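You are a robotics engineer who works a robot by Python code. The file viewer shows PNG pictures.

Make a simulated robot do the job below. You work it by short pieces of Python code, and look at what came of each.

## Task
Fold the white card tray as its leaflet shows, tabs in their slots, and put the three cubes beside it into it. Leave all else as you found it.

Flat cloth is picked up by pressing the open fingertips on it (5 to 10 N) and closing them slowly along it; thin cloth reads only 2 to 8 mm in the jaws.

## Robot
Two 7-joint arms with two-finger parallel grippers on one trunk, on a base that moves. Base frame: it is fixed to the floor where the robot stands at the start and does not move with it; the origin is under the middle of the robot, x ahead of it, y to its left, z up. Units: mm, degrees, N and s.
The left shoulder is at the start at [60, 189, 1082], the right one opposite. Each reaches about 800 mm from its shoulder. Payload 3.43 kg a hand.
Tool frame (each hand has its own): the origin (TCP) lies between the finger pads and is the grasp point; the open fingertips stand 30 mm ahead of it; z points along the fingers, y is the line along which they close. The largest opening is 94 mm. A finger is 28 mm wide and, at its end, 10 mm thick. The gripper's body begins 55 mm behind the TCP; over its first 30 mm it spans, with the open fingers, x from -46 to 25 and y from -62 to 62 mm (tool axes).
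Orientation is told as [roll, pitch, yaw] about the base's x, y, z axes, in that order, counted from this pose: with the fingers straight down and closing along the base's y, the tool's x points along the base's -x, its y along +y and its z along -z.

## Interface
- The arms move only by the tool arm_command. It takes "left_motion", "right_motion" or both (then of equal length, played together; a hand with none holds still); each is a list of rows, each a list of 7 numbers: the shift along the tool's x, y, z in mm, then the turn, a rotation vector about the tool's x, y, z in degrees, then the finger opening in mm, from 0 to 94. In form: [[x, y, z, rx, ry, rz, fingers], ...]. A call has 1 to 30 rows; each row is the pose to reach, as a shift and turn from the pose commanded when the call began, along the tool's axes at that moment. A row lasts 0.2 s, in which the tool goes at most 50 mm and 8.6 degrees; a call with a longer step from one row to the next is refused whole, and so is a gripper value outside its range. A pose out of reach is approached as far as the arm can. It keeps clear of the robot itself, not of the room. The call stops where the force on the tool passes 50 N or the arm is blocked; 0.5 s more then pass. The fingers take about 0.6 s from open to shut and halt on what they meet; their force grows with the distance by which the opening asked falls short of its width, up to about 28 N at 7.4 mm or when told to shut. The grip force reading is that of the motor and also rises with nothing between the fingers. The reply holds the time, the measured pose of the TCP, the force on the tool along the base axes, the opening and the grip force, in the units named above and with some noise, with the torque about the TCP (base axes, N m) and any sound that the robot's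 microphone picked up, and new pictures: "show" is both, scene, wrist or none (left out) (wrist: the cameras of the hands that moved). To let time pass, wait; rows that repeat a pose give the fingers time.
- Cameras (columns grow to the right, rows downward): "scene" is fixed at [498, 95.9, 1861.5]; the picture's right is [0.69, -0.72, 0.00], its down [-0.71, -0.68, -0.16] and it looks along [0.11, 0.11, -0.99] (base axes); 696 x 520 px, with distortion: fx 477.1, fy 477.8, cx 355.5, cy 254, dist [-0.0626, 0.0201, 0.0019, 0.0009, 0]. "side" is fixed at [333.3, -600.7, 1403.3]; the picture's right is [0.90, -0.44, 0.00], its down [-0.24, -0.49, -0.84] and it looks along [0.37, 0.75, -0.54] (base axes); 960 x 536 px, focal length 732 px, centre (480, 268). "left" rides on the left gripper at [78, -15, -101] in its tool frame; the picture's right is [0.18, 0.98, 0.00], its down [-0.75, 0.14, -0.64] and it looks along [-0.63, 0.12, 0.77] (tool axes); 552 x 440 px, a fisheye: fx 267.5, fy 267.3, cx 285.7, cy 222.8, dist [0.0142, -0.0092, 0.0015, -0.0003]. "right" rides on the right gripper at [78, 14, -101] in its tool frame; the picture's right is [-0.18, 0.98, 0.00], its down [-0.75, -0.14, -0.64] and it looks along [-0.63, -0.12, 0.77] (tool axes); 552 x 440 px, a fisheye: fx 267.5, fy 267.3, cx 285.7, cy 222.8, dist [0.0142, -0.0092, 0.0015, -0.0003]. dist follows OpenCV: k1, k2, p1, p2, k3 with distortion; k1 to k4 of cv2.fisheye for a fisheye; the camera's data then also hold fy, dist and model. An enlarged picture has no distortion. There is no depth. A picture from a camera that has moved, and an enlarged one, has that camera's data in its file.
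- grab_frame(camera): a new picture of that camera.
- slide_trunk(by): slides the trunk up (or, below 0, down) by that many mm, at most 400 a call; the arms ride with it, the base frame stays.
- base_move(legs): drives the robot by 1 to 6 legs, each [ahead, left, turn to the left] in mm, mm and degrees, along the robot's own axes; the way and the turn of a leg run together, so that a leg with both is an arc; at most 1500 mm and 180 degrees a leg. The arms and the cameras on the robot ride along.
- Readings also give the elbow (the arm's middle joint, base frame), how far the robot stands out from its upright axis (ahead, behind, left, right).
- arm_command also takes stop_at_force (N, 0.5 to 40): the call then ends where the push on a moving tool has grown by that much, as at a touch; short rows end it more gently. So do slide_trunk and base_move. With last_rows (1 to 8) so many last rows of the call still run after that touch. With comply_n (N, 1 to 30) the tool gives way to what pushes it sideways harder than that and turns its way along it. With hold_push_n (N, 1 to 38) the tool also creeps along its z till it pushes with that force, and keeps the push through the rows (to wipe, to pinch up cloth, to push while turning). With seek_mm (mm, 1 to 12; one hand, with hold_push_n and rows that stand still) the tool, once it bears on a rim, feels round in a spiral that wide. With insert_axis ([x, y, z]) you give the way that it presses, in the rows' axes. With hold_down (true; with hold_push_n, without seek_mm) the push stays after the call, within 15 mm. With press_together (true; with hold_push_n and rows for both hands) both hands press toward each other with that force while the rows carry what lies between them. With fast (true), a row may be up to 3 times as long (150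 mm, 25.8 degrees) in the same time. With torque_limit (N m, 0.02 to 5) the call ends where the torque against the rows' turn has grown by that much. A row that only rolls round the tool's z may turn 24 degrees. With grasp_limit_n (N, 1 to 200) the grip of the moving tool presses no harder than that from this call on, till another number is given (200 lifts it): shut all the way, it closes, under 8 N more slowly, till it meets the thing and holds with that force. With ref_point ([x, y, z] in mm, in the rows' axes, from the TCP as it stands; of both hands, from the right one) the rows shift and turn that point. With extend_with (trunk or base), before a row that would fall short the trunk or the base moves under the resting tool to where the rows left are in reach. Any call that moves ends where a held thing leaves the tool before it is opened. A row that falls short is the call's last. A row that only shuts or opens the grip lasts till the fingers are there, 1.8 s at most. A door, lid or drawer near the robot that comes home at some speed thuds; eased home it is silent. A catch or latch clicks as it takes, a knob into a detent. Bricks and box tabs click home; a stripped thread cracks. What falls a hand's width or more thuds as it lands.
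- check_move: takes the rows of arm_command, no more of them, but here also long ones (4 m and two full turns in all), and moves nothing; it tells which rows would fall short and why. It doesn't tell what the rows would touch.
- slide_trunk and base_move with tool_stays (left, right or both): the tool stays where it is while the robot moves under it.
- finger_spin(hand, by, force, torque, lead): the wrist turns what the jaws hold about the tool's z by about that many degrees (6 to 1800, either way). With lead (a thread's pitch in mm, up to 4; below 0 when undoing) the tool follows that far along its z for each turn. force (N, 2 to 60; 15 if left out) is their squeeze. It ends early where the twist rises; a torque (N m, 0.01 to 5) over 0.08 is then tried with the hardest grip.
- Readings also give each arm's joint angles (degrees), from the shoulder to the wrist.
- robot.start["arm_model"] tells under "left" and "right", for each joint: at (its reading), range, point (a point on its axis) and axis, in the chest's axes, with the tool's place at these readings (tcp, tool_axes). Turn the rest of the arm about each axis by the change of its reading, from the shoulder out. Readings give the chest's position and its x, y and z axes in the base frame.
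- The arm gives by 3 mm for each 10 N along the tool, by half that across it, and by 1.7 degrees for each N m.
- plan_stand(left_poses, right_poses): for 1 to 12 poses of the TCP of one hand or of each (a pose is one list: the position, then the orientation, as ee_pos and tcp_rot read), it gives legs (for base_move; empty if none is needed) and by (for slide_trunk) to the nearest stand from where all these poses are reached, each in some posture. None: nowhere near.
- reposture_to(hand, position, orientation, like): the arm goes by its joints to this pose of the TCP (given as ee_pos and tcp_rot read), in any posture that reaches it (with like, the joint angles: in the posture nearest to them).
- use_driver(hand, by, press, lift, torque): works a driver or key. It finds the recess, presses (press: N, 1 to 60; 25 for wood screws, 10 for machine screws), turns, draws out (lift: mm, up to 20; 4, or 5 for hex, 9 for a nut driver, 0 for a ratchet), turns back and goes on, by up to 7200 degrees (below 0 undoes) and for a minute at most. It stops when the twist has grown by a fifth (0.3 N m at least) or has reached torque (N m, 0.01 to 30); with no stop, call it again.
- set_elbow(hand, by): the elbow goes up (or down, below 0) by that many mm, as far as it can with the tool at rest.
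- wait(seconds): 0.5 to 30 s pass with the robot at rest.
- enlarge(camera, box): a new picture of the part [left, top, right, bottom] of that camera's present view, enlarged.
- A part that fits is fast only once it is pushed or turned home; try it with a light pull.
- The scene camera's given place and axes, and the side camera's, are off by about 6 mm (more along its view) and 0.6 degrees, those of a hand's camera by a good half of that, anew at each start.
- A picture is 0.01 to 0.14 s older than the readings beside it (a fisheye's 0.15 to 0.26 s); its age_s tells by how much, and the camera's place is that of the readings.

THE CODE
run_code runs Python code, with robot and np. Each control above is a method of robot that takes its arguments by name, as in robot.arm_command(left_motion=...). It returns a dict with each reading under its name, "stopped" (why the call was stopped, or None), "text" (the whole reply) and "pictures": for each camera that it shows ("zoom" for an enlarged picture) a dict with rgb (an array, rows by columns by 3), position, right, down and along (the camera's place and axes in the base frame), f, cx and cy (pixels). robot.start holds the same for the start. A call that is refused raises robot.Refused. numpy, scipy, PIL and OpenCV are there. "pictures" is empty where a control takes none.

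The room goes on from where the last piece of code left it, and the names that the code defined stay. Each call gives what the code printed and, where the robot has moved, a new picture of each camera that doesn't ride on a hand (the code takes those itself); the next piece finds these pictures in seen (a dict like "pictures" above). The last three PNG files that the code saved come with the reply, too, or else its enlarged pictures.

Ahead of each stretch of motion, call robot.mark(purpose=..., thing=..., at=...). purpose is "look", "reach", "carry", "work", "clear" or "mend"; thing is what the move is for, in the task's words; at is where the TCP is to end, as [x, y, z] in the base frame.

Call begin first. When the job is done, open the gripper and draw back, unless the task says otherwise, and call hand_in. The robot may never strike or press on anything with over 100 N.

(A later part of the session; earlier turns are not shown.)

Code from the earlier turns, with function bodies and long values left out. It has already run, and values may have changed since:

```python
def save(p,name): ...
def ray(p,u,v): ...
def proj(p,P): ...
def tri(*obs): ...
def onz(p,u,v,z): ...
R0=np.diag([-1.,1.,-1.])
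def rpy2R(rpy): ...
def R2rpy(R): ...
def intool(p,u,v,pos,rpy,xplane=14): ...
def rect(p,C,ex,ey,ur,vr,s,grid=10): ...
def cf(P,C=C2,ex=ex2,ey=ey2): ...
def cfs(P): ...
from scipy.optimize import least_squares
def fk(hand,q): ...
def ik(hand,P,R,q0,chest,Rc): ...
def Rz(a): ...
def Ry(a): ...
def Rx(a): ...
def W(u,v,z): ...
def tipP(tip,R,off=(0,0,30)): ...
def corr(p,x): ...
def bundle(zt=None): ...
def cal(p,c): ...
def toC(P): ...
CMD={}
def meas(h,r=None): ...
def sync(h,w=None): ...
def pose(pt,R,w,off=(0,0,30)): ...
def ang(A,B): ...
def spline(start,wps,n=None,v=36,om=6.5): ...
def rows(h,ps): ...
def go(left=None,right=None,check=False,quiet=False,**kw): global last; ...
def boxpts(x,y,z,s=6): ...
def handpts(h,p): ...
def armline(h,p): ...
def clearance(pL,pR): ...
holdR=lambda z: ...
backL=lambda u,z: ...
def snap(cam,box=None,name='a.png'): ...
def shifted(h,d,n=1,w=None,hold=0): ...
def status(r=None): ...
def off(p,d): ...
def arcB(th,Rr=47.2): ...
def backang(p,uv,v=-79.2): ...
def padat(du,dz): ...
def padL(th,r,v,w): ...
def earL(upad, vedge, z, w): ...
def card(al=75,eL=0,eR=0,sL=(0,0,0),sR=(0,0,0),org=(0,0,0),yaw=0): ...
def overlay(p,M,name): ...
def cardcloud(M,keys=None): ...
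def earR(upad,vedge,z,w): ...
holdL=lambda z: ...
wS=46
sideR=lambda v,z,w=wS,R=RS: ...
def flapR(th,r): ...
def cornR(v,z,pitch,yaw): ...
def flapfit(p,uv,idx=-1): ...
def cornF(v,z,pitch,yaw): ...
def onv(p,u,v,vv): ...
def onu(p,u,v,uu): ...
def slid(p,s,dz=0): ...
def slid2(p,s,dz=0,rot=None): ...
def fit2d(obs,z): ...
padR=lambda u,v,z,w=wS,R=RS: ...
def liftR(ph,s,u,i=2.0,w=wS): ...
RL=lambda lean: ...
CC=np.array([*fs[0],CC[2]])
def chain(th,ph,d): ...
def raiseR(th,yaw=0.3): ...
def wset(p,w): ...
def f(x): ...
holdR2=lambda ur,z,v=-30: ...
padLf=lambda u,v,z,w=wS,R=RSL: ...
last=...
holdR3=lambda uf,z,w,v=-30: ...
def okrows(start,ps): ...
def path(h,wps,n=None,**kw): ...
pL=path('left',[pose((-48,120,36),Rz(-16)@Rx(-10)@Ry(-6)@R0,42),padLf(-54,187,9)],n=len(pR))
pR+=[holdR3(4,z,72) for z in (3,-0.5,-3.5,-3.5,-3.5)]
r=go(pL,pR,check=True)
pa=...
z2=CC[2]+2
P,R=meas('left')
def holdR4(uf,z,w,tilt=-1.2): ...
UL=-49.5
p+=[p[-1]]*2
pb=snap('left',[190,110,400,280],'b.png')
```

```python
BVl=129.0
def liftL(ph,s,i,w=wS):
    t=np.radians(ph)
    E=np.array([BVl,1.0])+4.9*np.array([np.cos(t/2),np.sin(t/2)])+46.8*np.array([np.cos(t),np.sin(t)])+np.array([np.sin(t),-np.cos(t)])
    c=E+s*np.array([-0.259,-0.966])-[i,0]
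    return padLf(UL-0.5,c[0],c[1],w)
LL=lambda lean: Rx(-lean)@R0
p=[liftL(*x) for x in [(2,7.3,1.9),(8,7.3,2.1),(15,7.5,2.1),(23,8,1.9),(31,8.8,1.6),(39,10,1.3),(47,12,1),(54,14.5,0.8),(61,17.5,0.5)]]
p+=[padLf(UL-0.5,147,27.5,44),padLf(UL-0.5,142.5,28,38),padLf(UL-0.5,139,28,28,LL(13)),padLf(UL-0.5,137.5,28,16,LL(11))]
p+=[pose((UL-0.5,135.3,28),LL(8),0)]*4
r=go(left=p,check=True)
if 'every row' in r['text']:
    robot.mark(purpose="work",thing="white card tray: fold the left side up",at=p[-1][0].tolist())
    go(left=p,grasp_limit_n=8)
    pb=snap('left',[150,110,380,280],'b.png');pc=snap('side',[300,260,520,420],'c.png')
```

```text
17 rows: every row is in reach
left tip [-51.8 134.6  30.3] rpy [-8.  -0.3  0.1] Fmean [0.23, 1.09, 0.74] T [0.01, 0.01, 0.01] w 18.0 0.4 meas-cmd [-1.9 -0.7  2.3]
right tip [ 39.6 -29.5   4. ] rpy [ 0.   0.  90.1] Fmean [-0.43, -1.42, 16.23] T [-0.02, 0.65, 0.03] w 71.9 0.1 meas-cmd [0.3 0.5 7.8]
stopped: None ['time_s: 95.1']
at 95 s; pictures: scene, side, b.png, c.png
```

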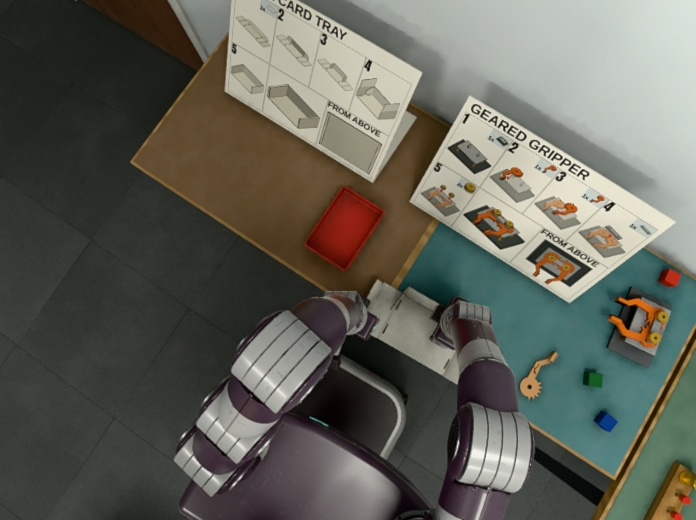

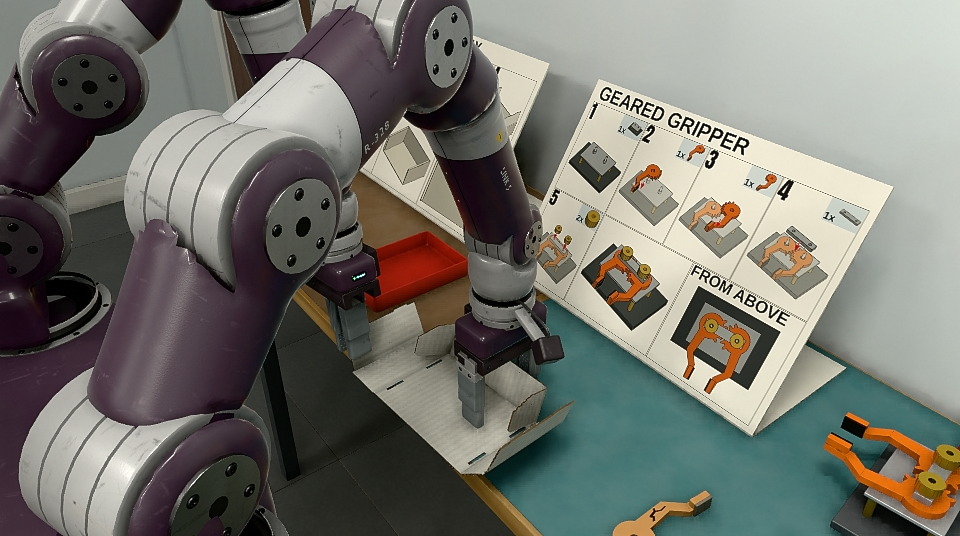

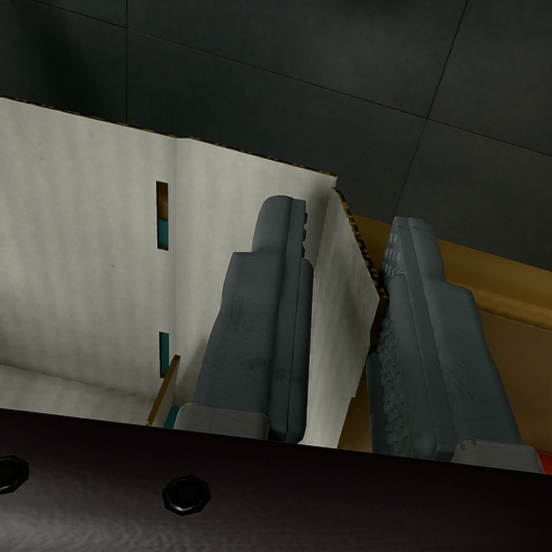

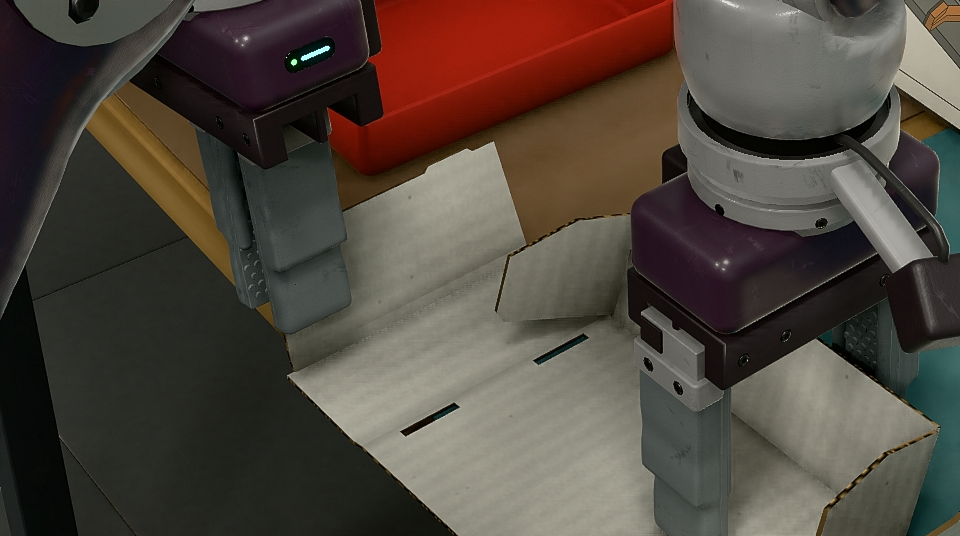

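```python
q=off(CMD['left'],(1.5,0.5,-1.5))
robot.mark(purpose="work",thing="white card tray: take the left flap",at=q[0].tolist())
go(left=[q]*4,grasp_limit_n=12)
pb=snap('left',[150,110,380,280],'b.png');pc=snap('side',[300,260,520,420],'c.png')
```

```text
left tip [-50.5 135.4  27.9] rpy [-8.4 -0.1  0.1] Fmean [-1.19, -1.21, 0.88] T [-0.13, 0.05, -0.05] w 1.4 27.8 meas-cmd [-2.1 -0.2  1.4]
right tip [ 39.8 -29.5   4.1] rpy [-0.1 -0.1 90.1] Fmean [0.21, -0.07, 16.19] T [-0.07, 0.66, 0.05] w 71.8 0.1 meas-cmd [0.3 0.5 7.9]
stopped: None ['time_s: 96.2']
at 96 s; pictures: scene, side, b.png, c.png
```

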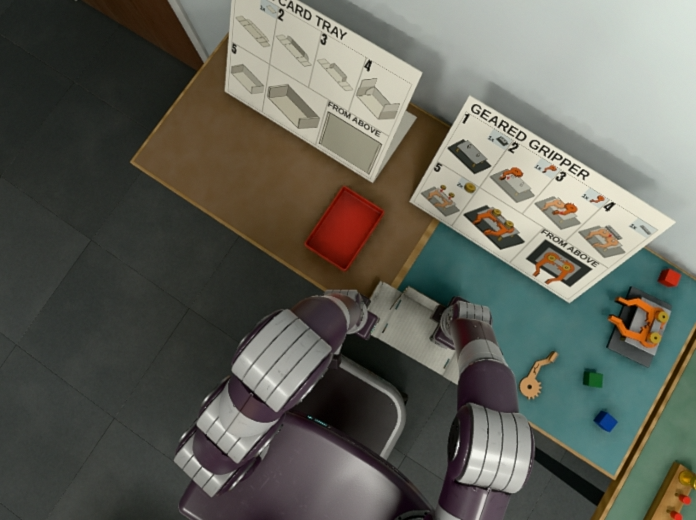

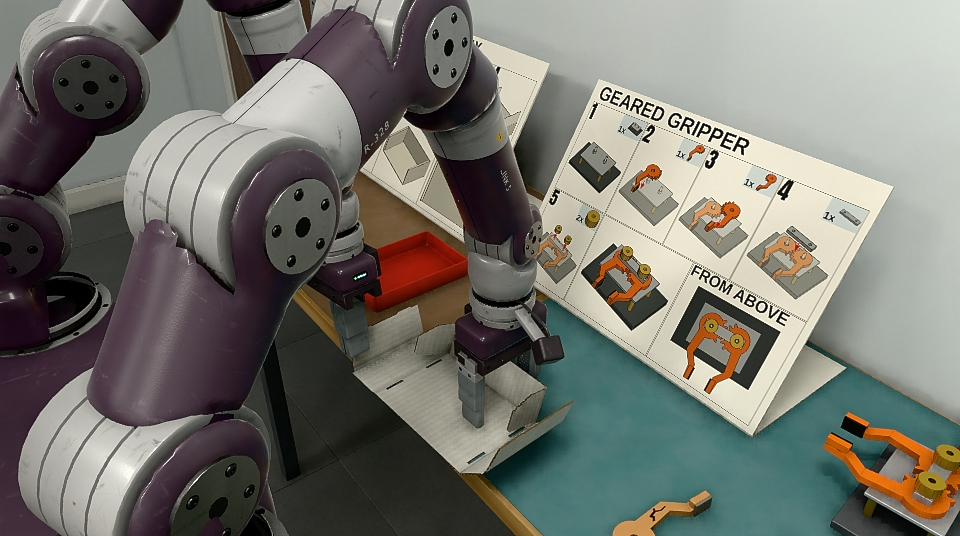

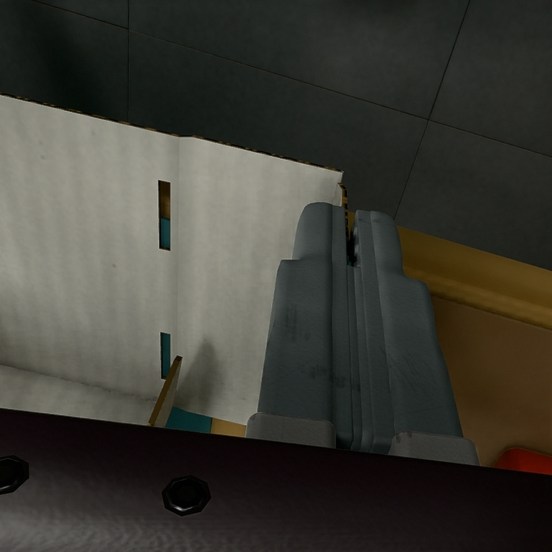

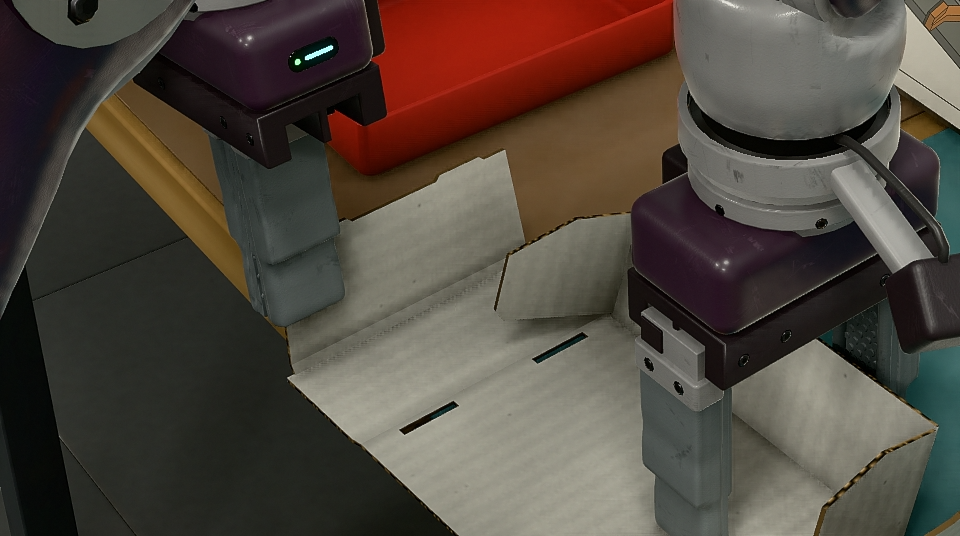

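```python
P,R,_=CMD['left'];t0L=toC(P+R@[0,0,30])
def raiseL(th):
    ph=np.interp(th,[0,90],[82,92]);c=chain(th,ph,23.4)-chain(0,82,23.4);k=th/90
    return pose((t0L[0]-1.2*min(1,th/20),t0L[1]+c[0]+0.3*k,t0L[2]+c[1]-1.2*k),Rx(ph-90)@R0,0)
p=[raiseL(t) for t in (4,12,21,30,39,48,57,66,74,81,87,90,90,90)]
print(clearance(p[-1],CMD['right']))
r=go(left=p,check=True)
if 'every row' in r['text']:
    robot.mark(purpose="work",thing="white card tray: fold the left side wall up",at=p[-1][0].tolist())
    go(left=p,stop_at_force=12)
    pb=snap('left',[200,110,420,290],'b.png');pc=snap('side',[330,250,570,430],'c.png');pa=snap('right',None,'a.png')
```

```text
('hands 41 arms(axis) 125 Lhand-Rarm 81 Rhand-Larm 99', array([-27.,  36., -15., 133.,  -4.,  26.,  31.]), array([-18.,  37.,  20.,  97.,  -1.,  25., -71.]), np.float64(0.0))
14 rows: every row is in reach
left tip [-50.7  80.9  75.2] rpy [2.2 0.  0.1] Fmean [2.06, 1.2, 1.66] T [0.08, -0.02, 0.02] w 1.4 12.2 meas-cmd [-1.  -0.6  1.1]
right tip [ 39.7 -29.2   4. ] rpy [ 0.  -0.1 90.1] Fmean [-0.5, -0.17, 16.44] T [-0.04, 0.68, 0.09] w 72.0 0.0 meas-cmd [0.3 0.7 7.8]
stopped: None ['time_s: 100.3']
at 100 s; pictures: scene, side, b.png, c.png, a.png
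```

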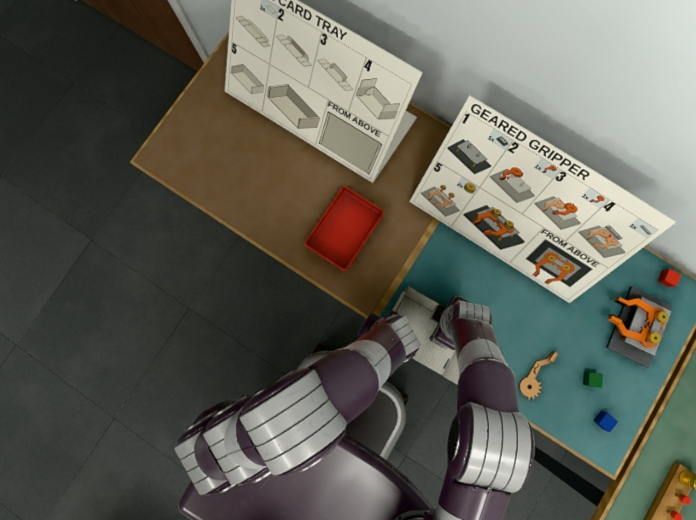

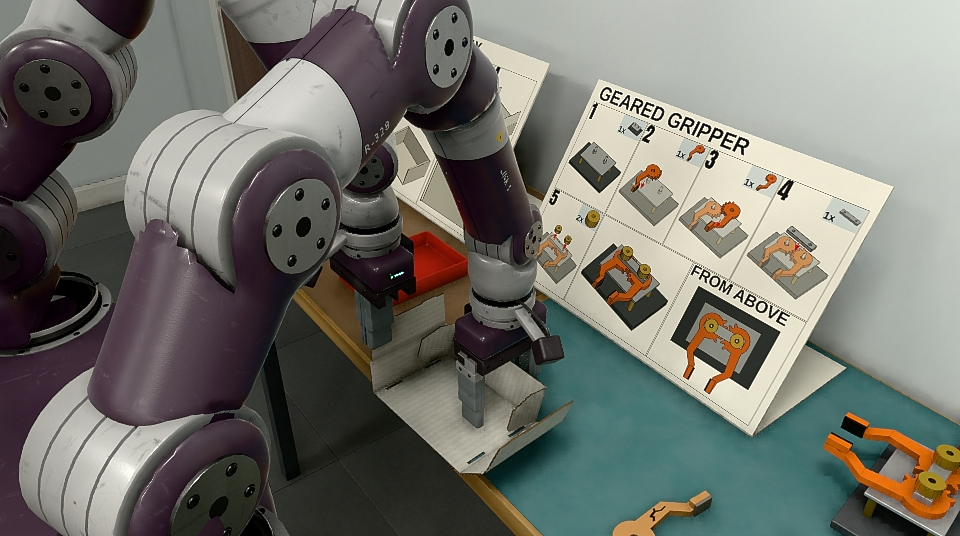

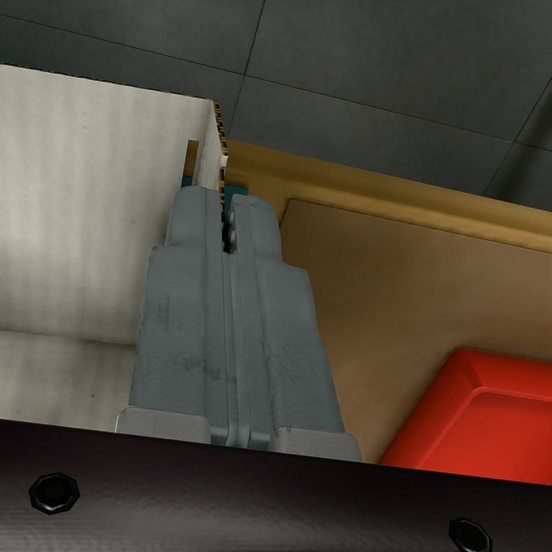

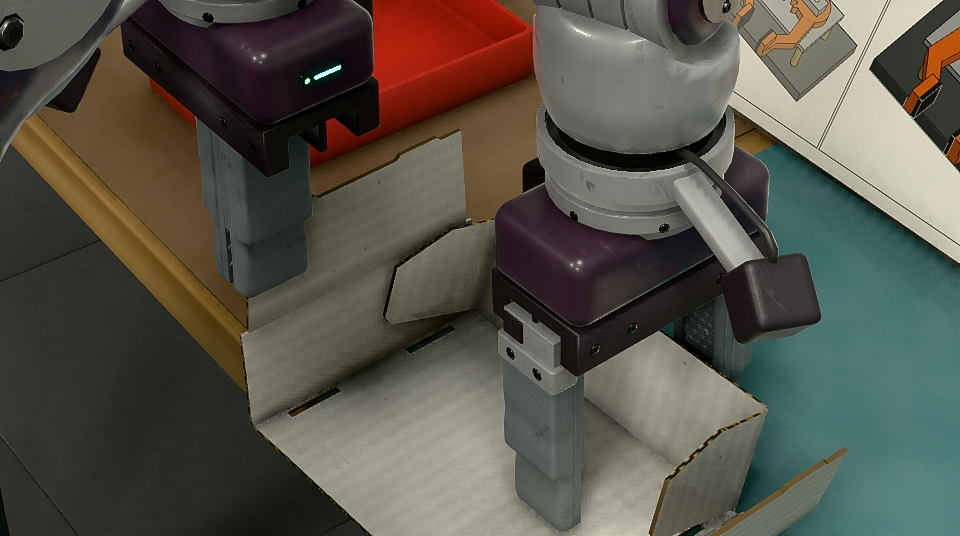

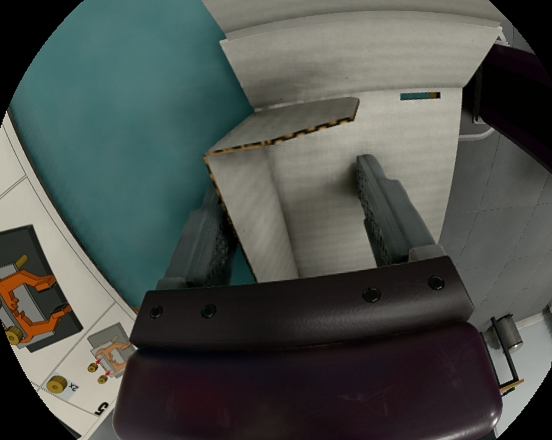

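```python
pz=snap('right',[180,60,460,290],'a.png')
print('slot',toC(onz(pa,420.5,96,CC[2]+4)),'crease',toC(onz(pa,267,150,CC[2]+4)),toC(onz(pa,299,277,CC[2]+4)),'top corner',toC(onz(pa,205,157,CC[2]+4+44.5)),'front tip',toC(onz(pa,360,156,CC[2]+4)))
print(backang(pc,(766,409)))
```

```text
slot [-31.1 -71.6   4. ] crease [ 50.9 -52.4   4. ] [50.5 52.1  4. ] top corner [ 65.6 -73.6  48.5] front tip [  3.  -40.9   4. ]
(np.float64(77.0), np.float64(0.44837762751854365))
at 100 s; pictures: a.png
```

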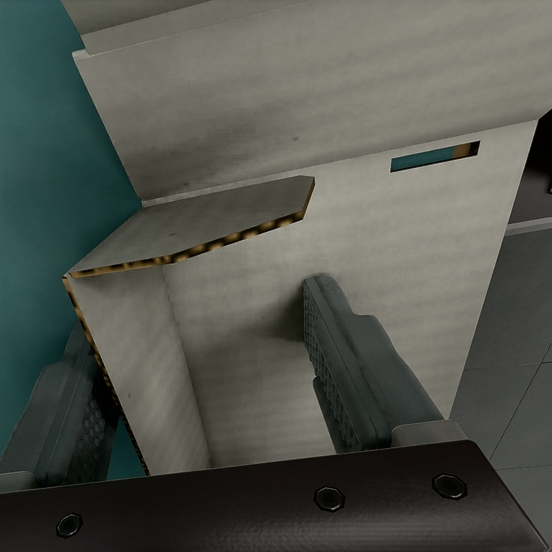

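```python
p=[holdR4(4,-4.2,w,-1.0) for w in (68.3,64.6,60.8,57)];p+=[p[-1]]*2
robot.mark(purpose="work",thing="white card tray: set the back wall upright",at=p[-1][0].tolist())
go(right=p)
pc=snap('side',[330,250,570,430],'c.png');pa=snap('right',[180,60,460,290],'a.png');pb=snap('side',[480,360,600,450],'b.png')
```

```text
left tip [-51.   81.   75.2] rpy [2.2 0.  0.2] Fmean [2.08, 1.11, 1.72] T [0.01, -0.02, 0.06] w 1.4 12.3 meas-cmd [-1.3 -0.5  1.1]
right tip [ 32.9 -29.6   2.4] rpy [-0.1 -0.2 90.1] Fmean [-1.34, -0.71, 16.46] T [-0.05, 0.62, 0.02] w 56.8 0.9 meas-cmd [0.9 0.3 6.1]
stopped: None ['time_s: 101.6']
at 102 s; pictures: scene, side, c.png, a.png, b.png
```

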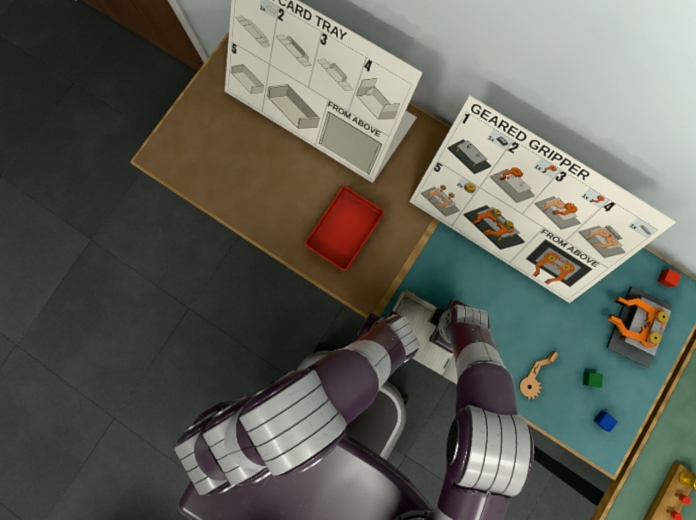

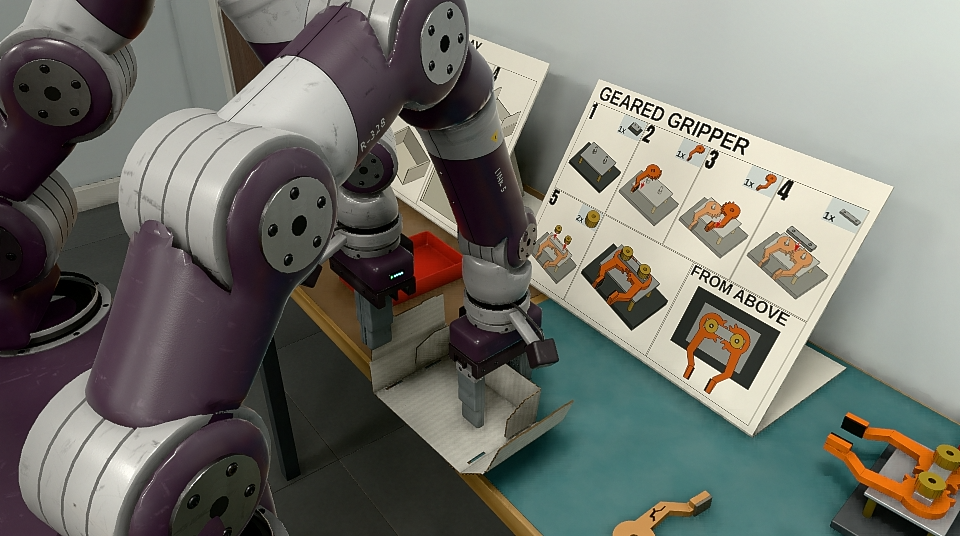

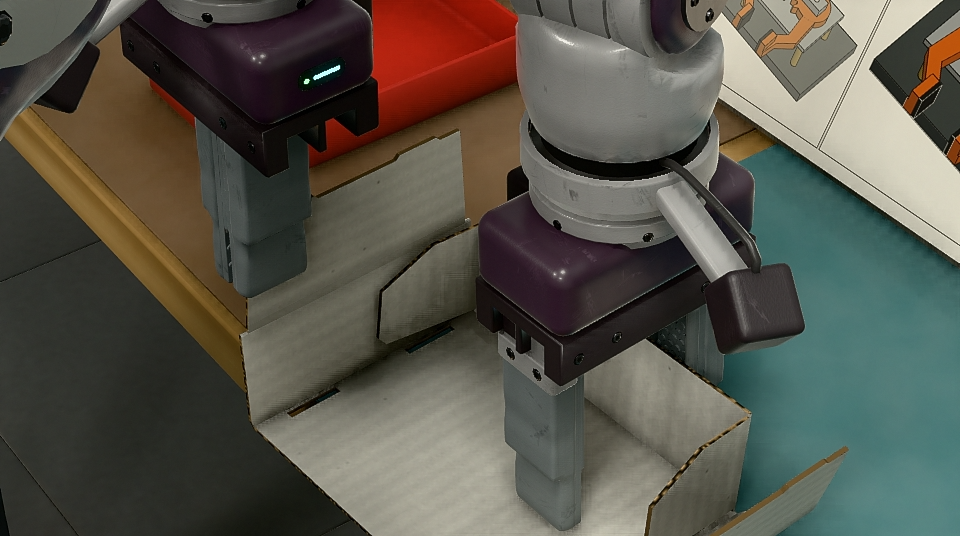

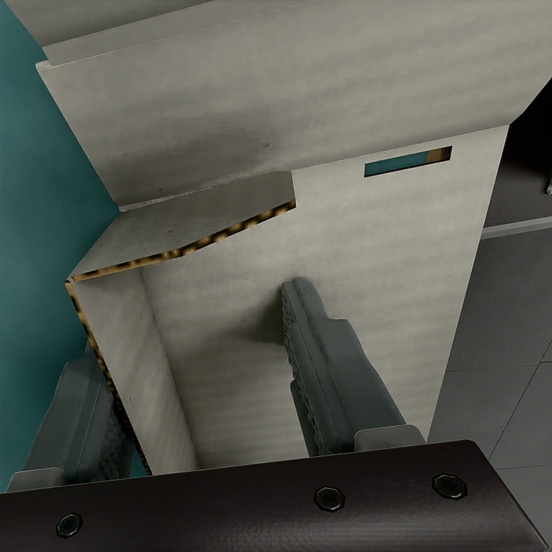

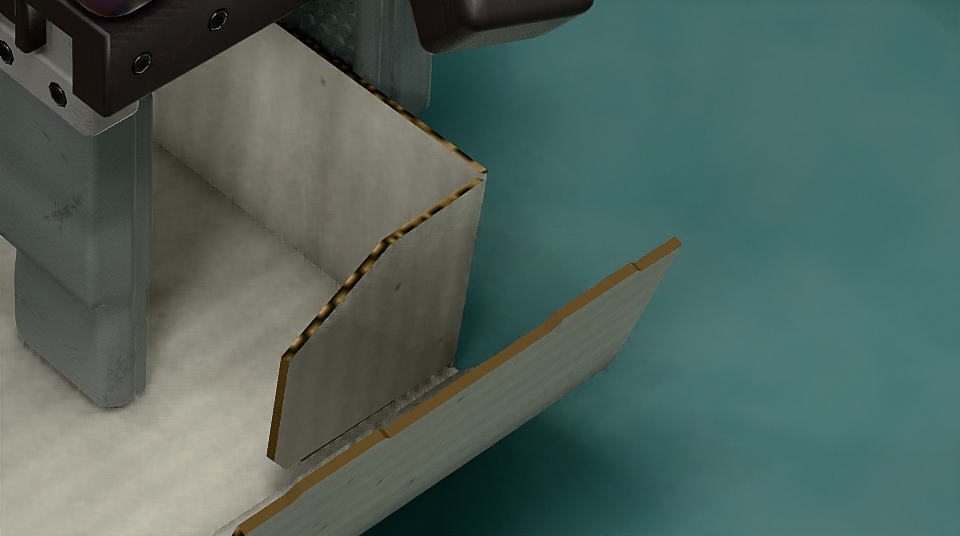

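```python
def f(x):
    M=card(x[0],x[1],x[2],sL=(x[5],1,1),org=(x[3],x[4],0))
    o=[(pb,M['back'][3],(484,172)),(pb,M['back'][0],(451,370)),(pb,M['earR'][3],(285,357)),(pb,M['earR'][4],(386,241)),(pb,M['earR'][2],(271,457)),(pc,M['earL'][3],(380,290)),(pc,M['earL'][4],(439,241)),(pc,M['earL'][1],(386,343)),(pc,M['wallL'][3],(242,333)),(pc,M['floor'][3],(254,427))]
    return np.concatenate([proj(p,P)[0]-uv for p,P,uv in o])
s=least_squares(f,[85,90,88,0,0,90]);print(s.x,s.fun)
pl_=snap('left',[200,110,420,290],'b.png');print('L frame: floor corner',toC(onz(pl_,212,100,CC[2]+2)),'slot',toC(onz(pl_,193,141,CC[2]+2)),'wall top',toC(onz(pl_,224,157,CC[2]+48.5)))
P,R=meas('left');print(proj(pl_,[P+R@[14,0,30]]))
pz=snap('left',[260,130,320,190],'a.png')
```

```text
[82.6 89.  86.2 -2.8  1.3 88.8] [ 0.   2.  -1.   0.1 -0.9  2.1  2.8 -0.5 -1.5 -0.6  3.2 -0.6 -3.4  0.7
  1.1 -2.8 -0.2  0.2  0.4 -4.3]
L frame: floor corner [-60.8  81.9   2. ] slot [-46.  78.   2.] wall top [-61.2  83.1  48.5]
[[225.2 187.3]]
at 102 s; pictures: b.png, a.png
```

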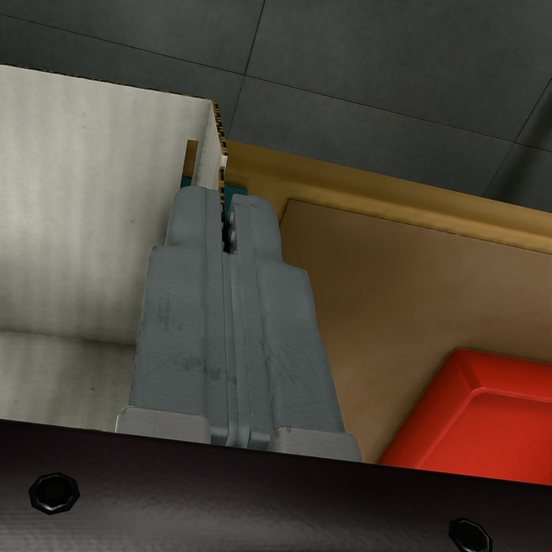

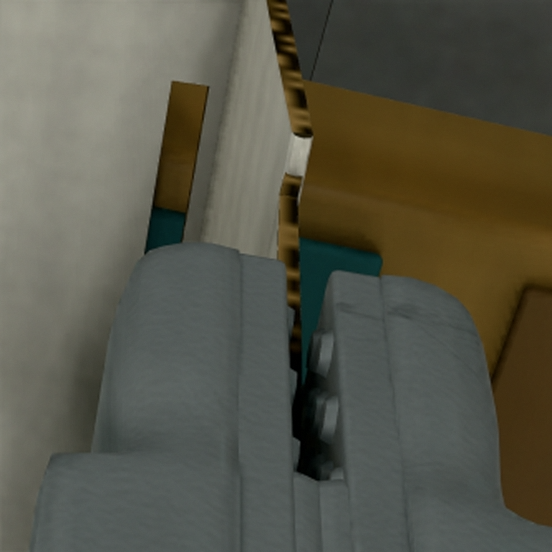

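```python
AV={'left':82.3,'right':-80.0};AZ={'left':0.7,'right':1.0};UU={'left':-31.0,'right':-28.0}
def hp(h,Pi,gam,w,u=None):
    "inner pad's tip corner at Pi=(outward, up) from the wall's crease; hand leaning outward by gam"
    s=1 if h=='left' else -1
    return pose((UU[h] if u is None else u,AV[h]+s*Pi[0],AZ[h]+Pi[1]),Rx(-s*gam)@R0,w,(0,-s*w/2,30))
def roll(h,th,ph,gam,d,w=None,xo=1.8):
    "d: place of the pad corner along the flap"
    f,g=np.radians([ph,gam]);n=np.array([np.sin(f),-np.cos(f)])
    if ph<180-gam: Pi=chain(th,ph,d+10)+n+10*np.array([np.cos(g),-np.sin(g)])
    else: Pi=chain(th,ph,d)+n
    return hp(h,Pi,gam,w if w is not None else (xo-Pi[0])/np.cos(g))
p=[holdR4(4,-4.2,w,-1.0) for w in (52,52)]
robot.mark(purpose="work",thing="white card tray: set the back wall upright",at=p[-1][0].tolist())
go(right=p,quiet=True)
pc=snap('side',[330,250,570,430],'c.png');pb=snap('side',[480,360,600,450],'b.png')
q=[wset(raiseL(89),14),wset(raiseL(86),28),wset(raiseL(77),37)]
q+=spline(q[-1],[hp('left',(12,79),0,37,-48),hp('left',(38,93),10,37,-42),hp('left',(70,88),22,37,-34),hp('left',(71,68),24,37)],v=20)
T=cardcloud(card(88,82,86,sL=(41,14,14),sR=(41,14,14),org=(-4,0.3,1.5)))
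print([round(T.query(handpts('left',a))[0].min()) for a in q])
ROLL1=[(41,70,24,26,37),(55,93,24,26,37),(69,116,24,26,37),(81,137,24,26,37),(88,155,24,26,37),(90,170,24,26.5,37),(90,186,24,27.5,37),(90,200,23,29,37)]
for x in ROLL1[-3:]+[(90,225,15,32),(90,245,7,34),(90,270,0,34)]: print(x,clearance(roll('left',*x),CMD['right']))
r=go(left=q,check=True)
if 'every row' in r['text'] and okrows(CMD['left'],q):
    robot.mark(purpose="reach",thing="white card tray: outside of the left flap",at=q[-1][0].tolist())
    go(left=q,grasp_limit_n=200)
    pa=snap('left',None,'a.png');overlay(pa,card(88,82,86,sL=(41,14,14),sR=(41,14,14),org=(-4,1,1.5)),'a.png')
```

```text
[34, 25, 12, 5, 2, 14, 18, 14, 13, 7, 9]
(90, 170, 24, 26.5, 37) ('hands 39 arms(axis) 205 Lhand-Rarm 120 Rhand-Larm 162', array([-11.,  25.,  19., 118.,  63.,  27., -48.]), array([-18.,  36.,  21.,  98.,  -1.,  23., -71.]), np.float64(0.0))
(90, 186, 24, 27.5, 37) ('hands 38 arms(axis) 202 Lhand-Rarm 121 Rhand-Larm 160', array([-11.,  24.,  24., 115.,  64.,  26., -49.]), array([-18.,  36.,  21.,  98.,  -1.,  23., -71.]), np.float64(0.0))
(90, 200, 23, 29, 37) ('hands 39 arms(axis) 198 Lhand-Rarm 122 Rhand-Larm 156', array([-12.,  23.,  28., 112.,  63.,  25., -47.]), array([-18.,  36.,  21.,  98.,  -1.,  23., -71.]), np.float64(0.0))
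(90, 225, 15, 32) ('hands 28 arms(axis) 170 Lhand-Rarm 115 Rhand-Larm 128', array([-17.,  28.,  19., 116.,  50.,  19., -31.]), array([-18.,  36.,  21.,  98.,  -1.,  23., -71.]), np.float64(0.0))
(90, 245, 7, 34) ('hands 20 arms(axis) 143 Lhand-Rarm 99 Rhand-Larm 102', array([-22.,  45., -10., 130.,  27.,  14.,  -5.]), array([-18.,  36.,  21.,  98.,  -1.,  23., -71.]), np.float64(0.0))
(90, 270, 0, 34) ('hands 16 arms(axis) 123 Lhand-Rarm 81 Rhand-Larm 82', array([-25.,  46., -11., 128.,   0.,  17.,  25.]), array([-18.,  36.,  21.,  98.,  -1.,  23., -71.]), np.float64(0.0))
11 rows: every row is in reach
left tip [-32.4 170.6  62. ] rpy [-24.3   0.1  -0.1] F [-0.48, -0.7, 0.1] T [-0.01, -0.04, 0.0] w 36.5 0.0 meas-cmd [-1.4  0.6  0.8]
right tip [ 30.4 -27.9   2.8] rpy [-0.1  0.1 90.1] F [-1.31, -1.94, 16.8] T [-0.07, 0.59, 0.02] w 52.2 1.2 meas-cmd [0.9 2.2 6.5]
stopped: None ['time_s: 104.7']
at 105 s; pictures: scene, side, c.png, b.png, a.png
```

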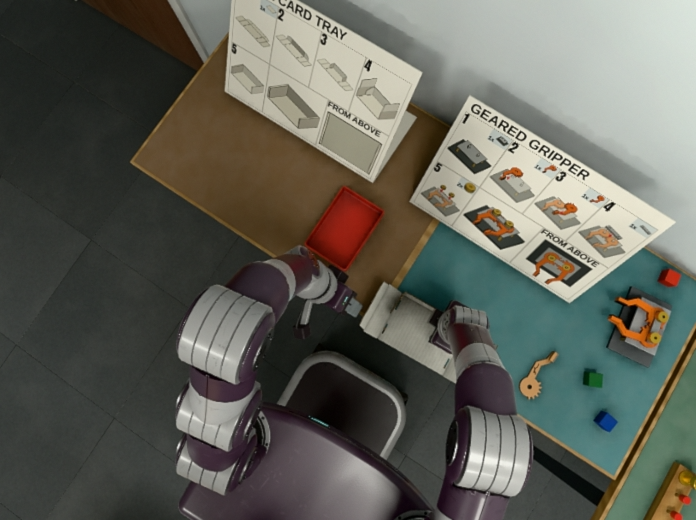

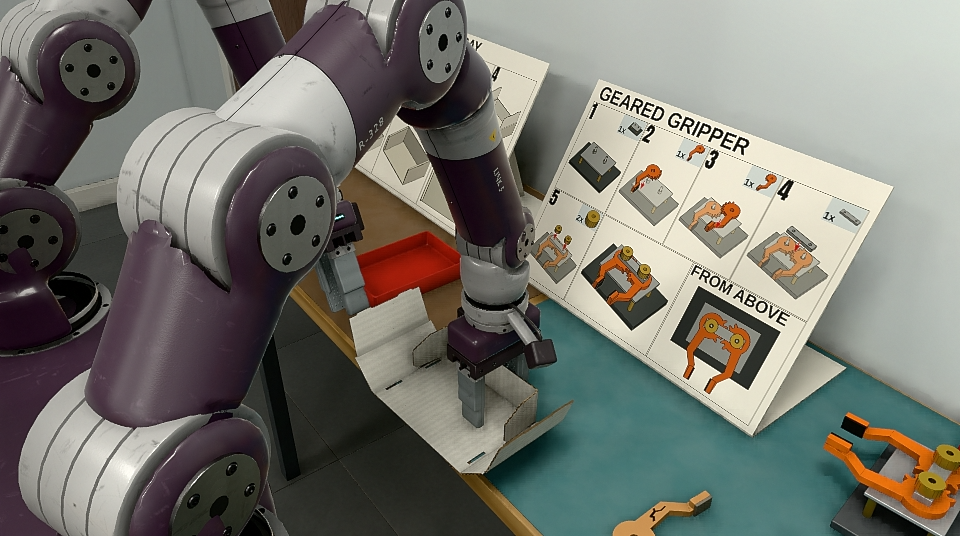

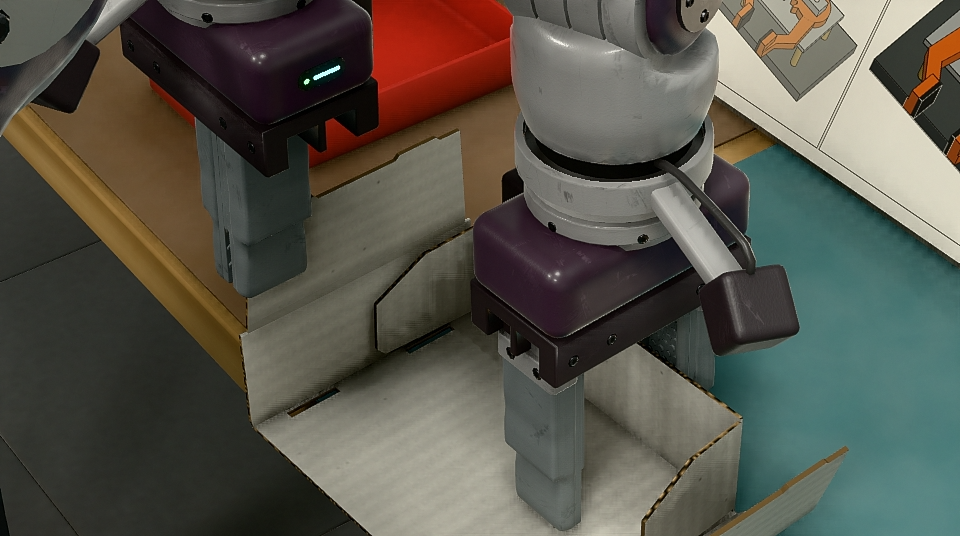

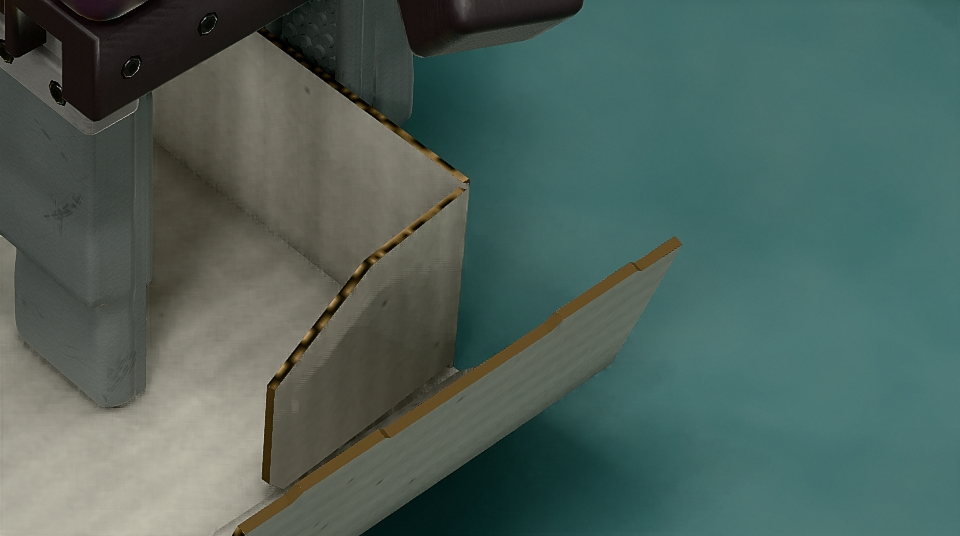

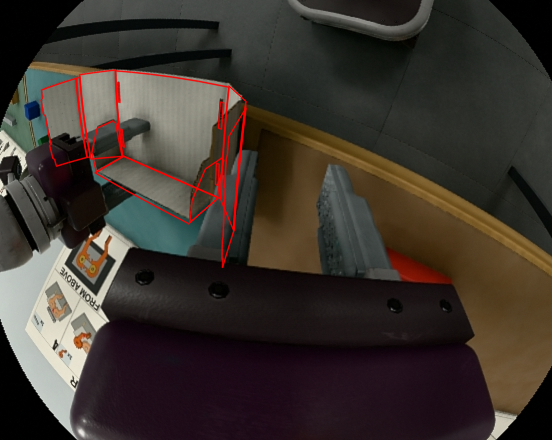

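```python
pc=snap('side',[330,250,570,430],'c.png')
sd2=cal(seen['side'],'side')
def f(x):
    M=card(88,88,86,sL=(x[0],x[1]/2,x[1]/2),org=(-2.8,1.3,0))
    return np.concatenate([proj(sd2,P)[0]-uv for P,uv in [(M['wallL'][3],(355.5,357.5)),(M['flapL'][-1],(350,319)),(M['flapL'][2],(420,289))]])
s=least_squares(f,[41,30]);print(s.x,s.fun);th0,ps0=s.x
R1=[(th0+k*(88-th0),th0+ps0+k*(155-th0-ps0),24,26,37) for k in (0,0.3,0.6,0.85,1)]+ROLL1[-3:]
p=path('left',[roll('left',*x) for x in R1],v=10)
r=go(left=p,check=True)
if 'every row' in r['text']:
    robot.mark(purpose="work",thing="white card tray: roll the left flap over",at=p[-1][0].tolist())
    go(left=p+[p[-1]]*2,stop_at_force=10)
    pa=snap('left',None,'a.png');pb=snap('left',[190,100,390,260],'b.png');pc=snap('side',[340,280,520,420],'c.png')
```

```text
[41.2 36.3] [-0.1  0.4  0.7  0.5 -0.5 -0.9]
14 rows: every row is in reach
left tip [-32.5  68.1  35.1] rpy [-23.1   0.2  -0.1] Fmean [-0.18, 0.05, 1.12] T [-0.05, 0.01, -0.03] w 36.9 0.2 meas-cmd [-1.4  0.5  0.9]
right tip [ 30.5 -27.7   2.8] rpy [-0.2  0.  90.1] Fmean [-1.02, -0.84, 17.2] T [0.04, 0.5, 0.01] w 52.2 0.7 meas-cmd [0.9 2.3 6.5]
stopped: None ['time_s: 110.2']
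at 110 s; pictures: scene, side, a.png, b.png, c.png
```

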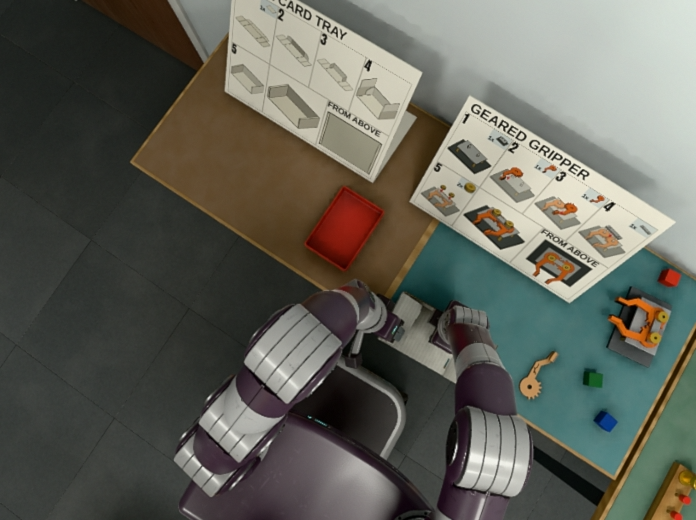

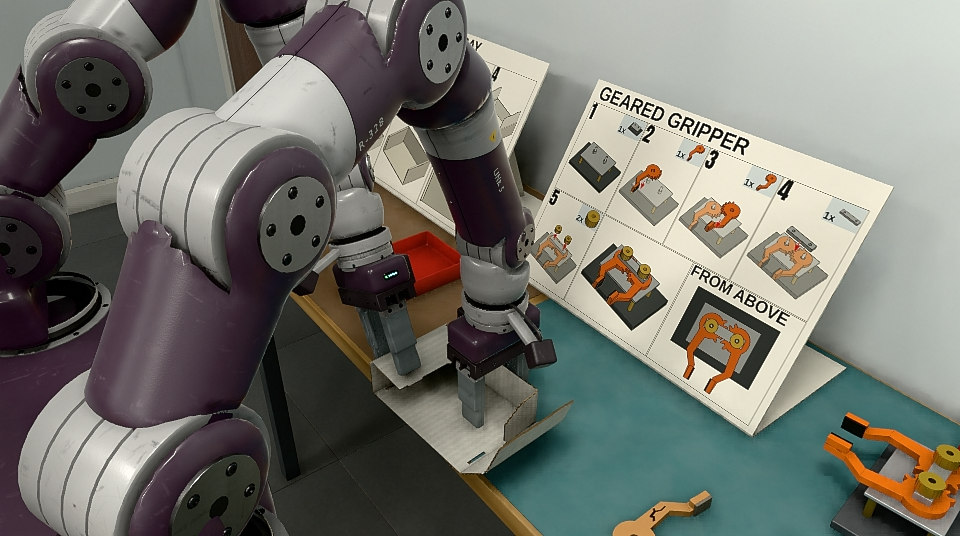

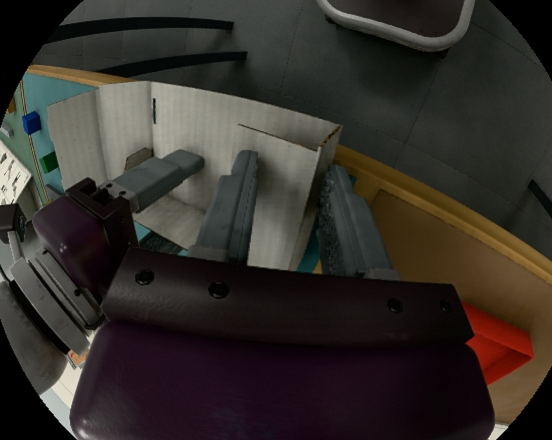

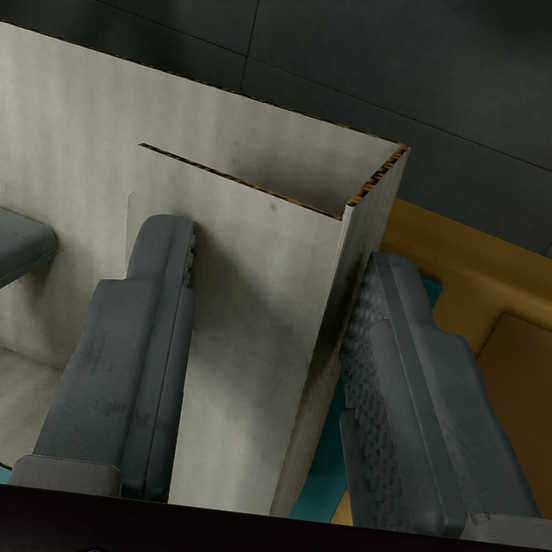

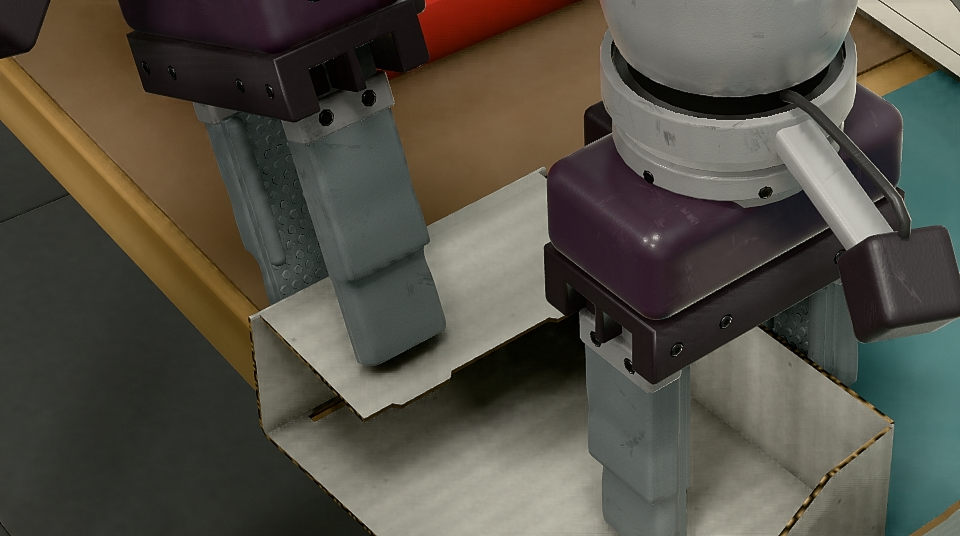

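```python
pz=snap('left',[295,115,355,175],'a.png')
R2=[(90,212,19,30.5),(90,225,15,32),(90,236,11,33),(90,246,8,34),(90,252,6,34.5)]
p=path('left',[roll('left',*x,xo=2.3) for x in R2],v=5,om=3)
print([round(x[2],1) for x in p])
r=go(left=p,check=True)
if 'every row' in r['text']:
    robot.mark(purpose="work",thing="white card tray: roll the left flap down",at=p[-1][0].tolist())
    go(left=p+[p[-1]]*2,stop_at_force=10)
    pb=snap('left',[200,110,380,260],'b.png');pc=snap('side',[350,310,490,420],'c.png')
```

```text
[36.4, 34.9, 32.7, 30.1, 27.2, 23.4, 20.3, 18.9]
8 rows: every row is in reach
left tip [-30.5  69.9  24.1] rpy [-14.6  -0.1   0.1] F [-0.34, -0.12, -0.3] T [-0.01, 0.0, 0.04] w 27.8 1.4 meas-cmd [0. 0. 0.]
right tip [ 30.8 -28.    3.5] rpy [ 0.   0.1 90. ] F [0.17, -0.15, 3.3] T [0.05, 0.07, -0.01] w 51.9 0.1 meas-cmd [1.4 2.1 7.2]
stopped: stopped in row 5 (left hand): the force on the tool changed by as much as was asked; the commanded pose now lies on the row's line, as far along as the tool got ['time_s: 111.8', "stopped in row 5 (left hand): the force on the tool changed by as much as was asked; the commanded pose now lies on the row's line, as far along as the tool got"]
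at 112 s; pictures: scene, side, a.png, b.png, c.png
```

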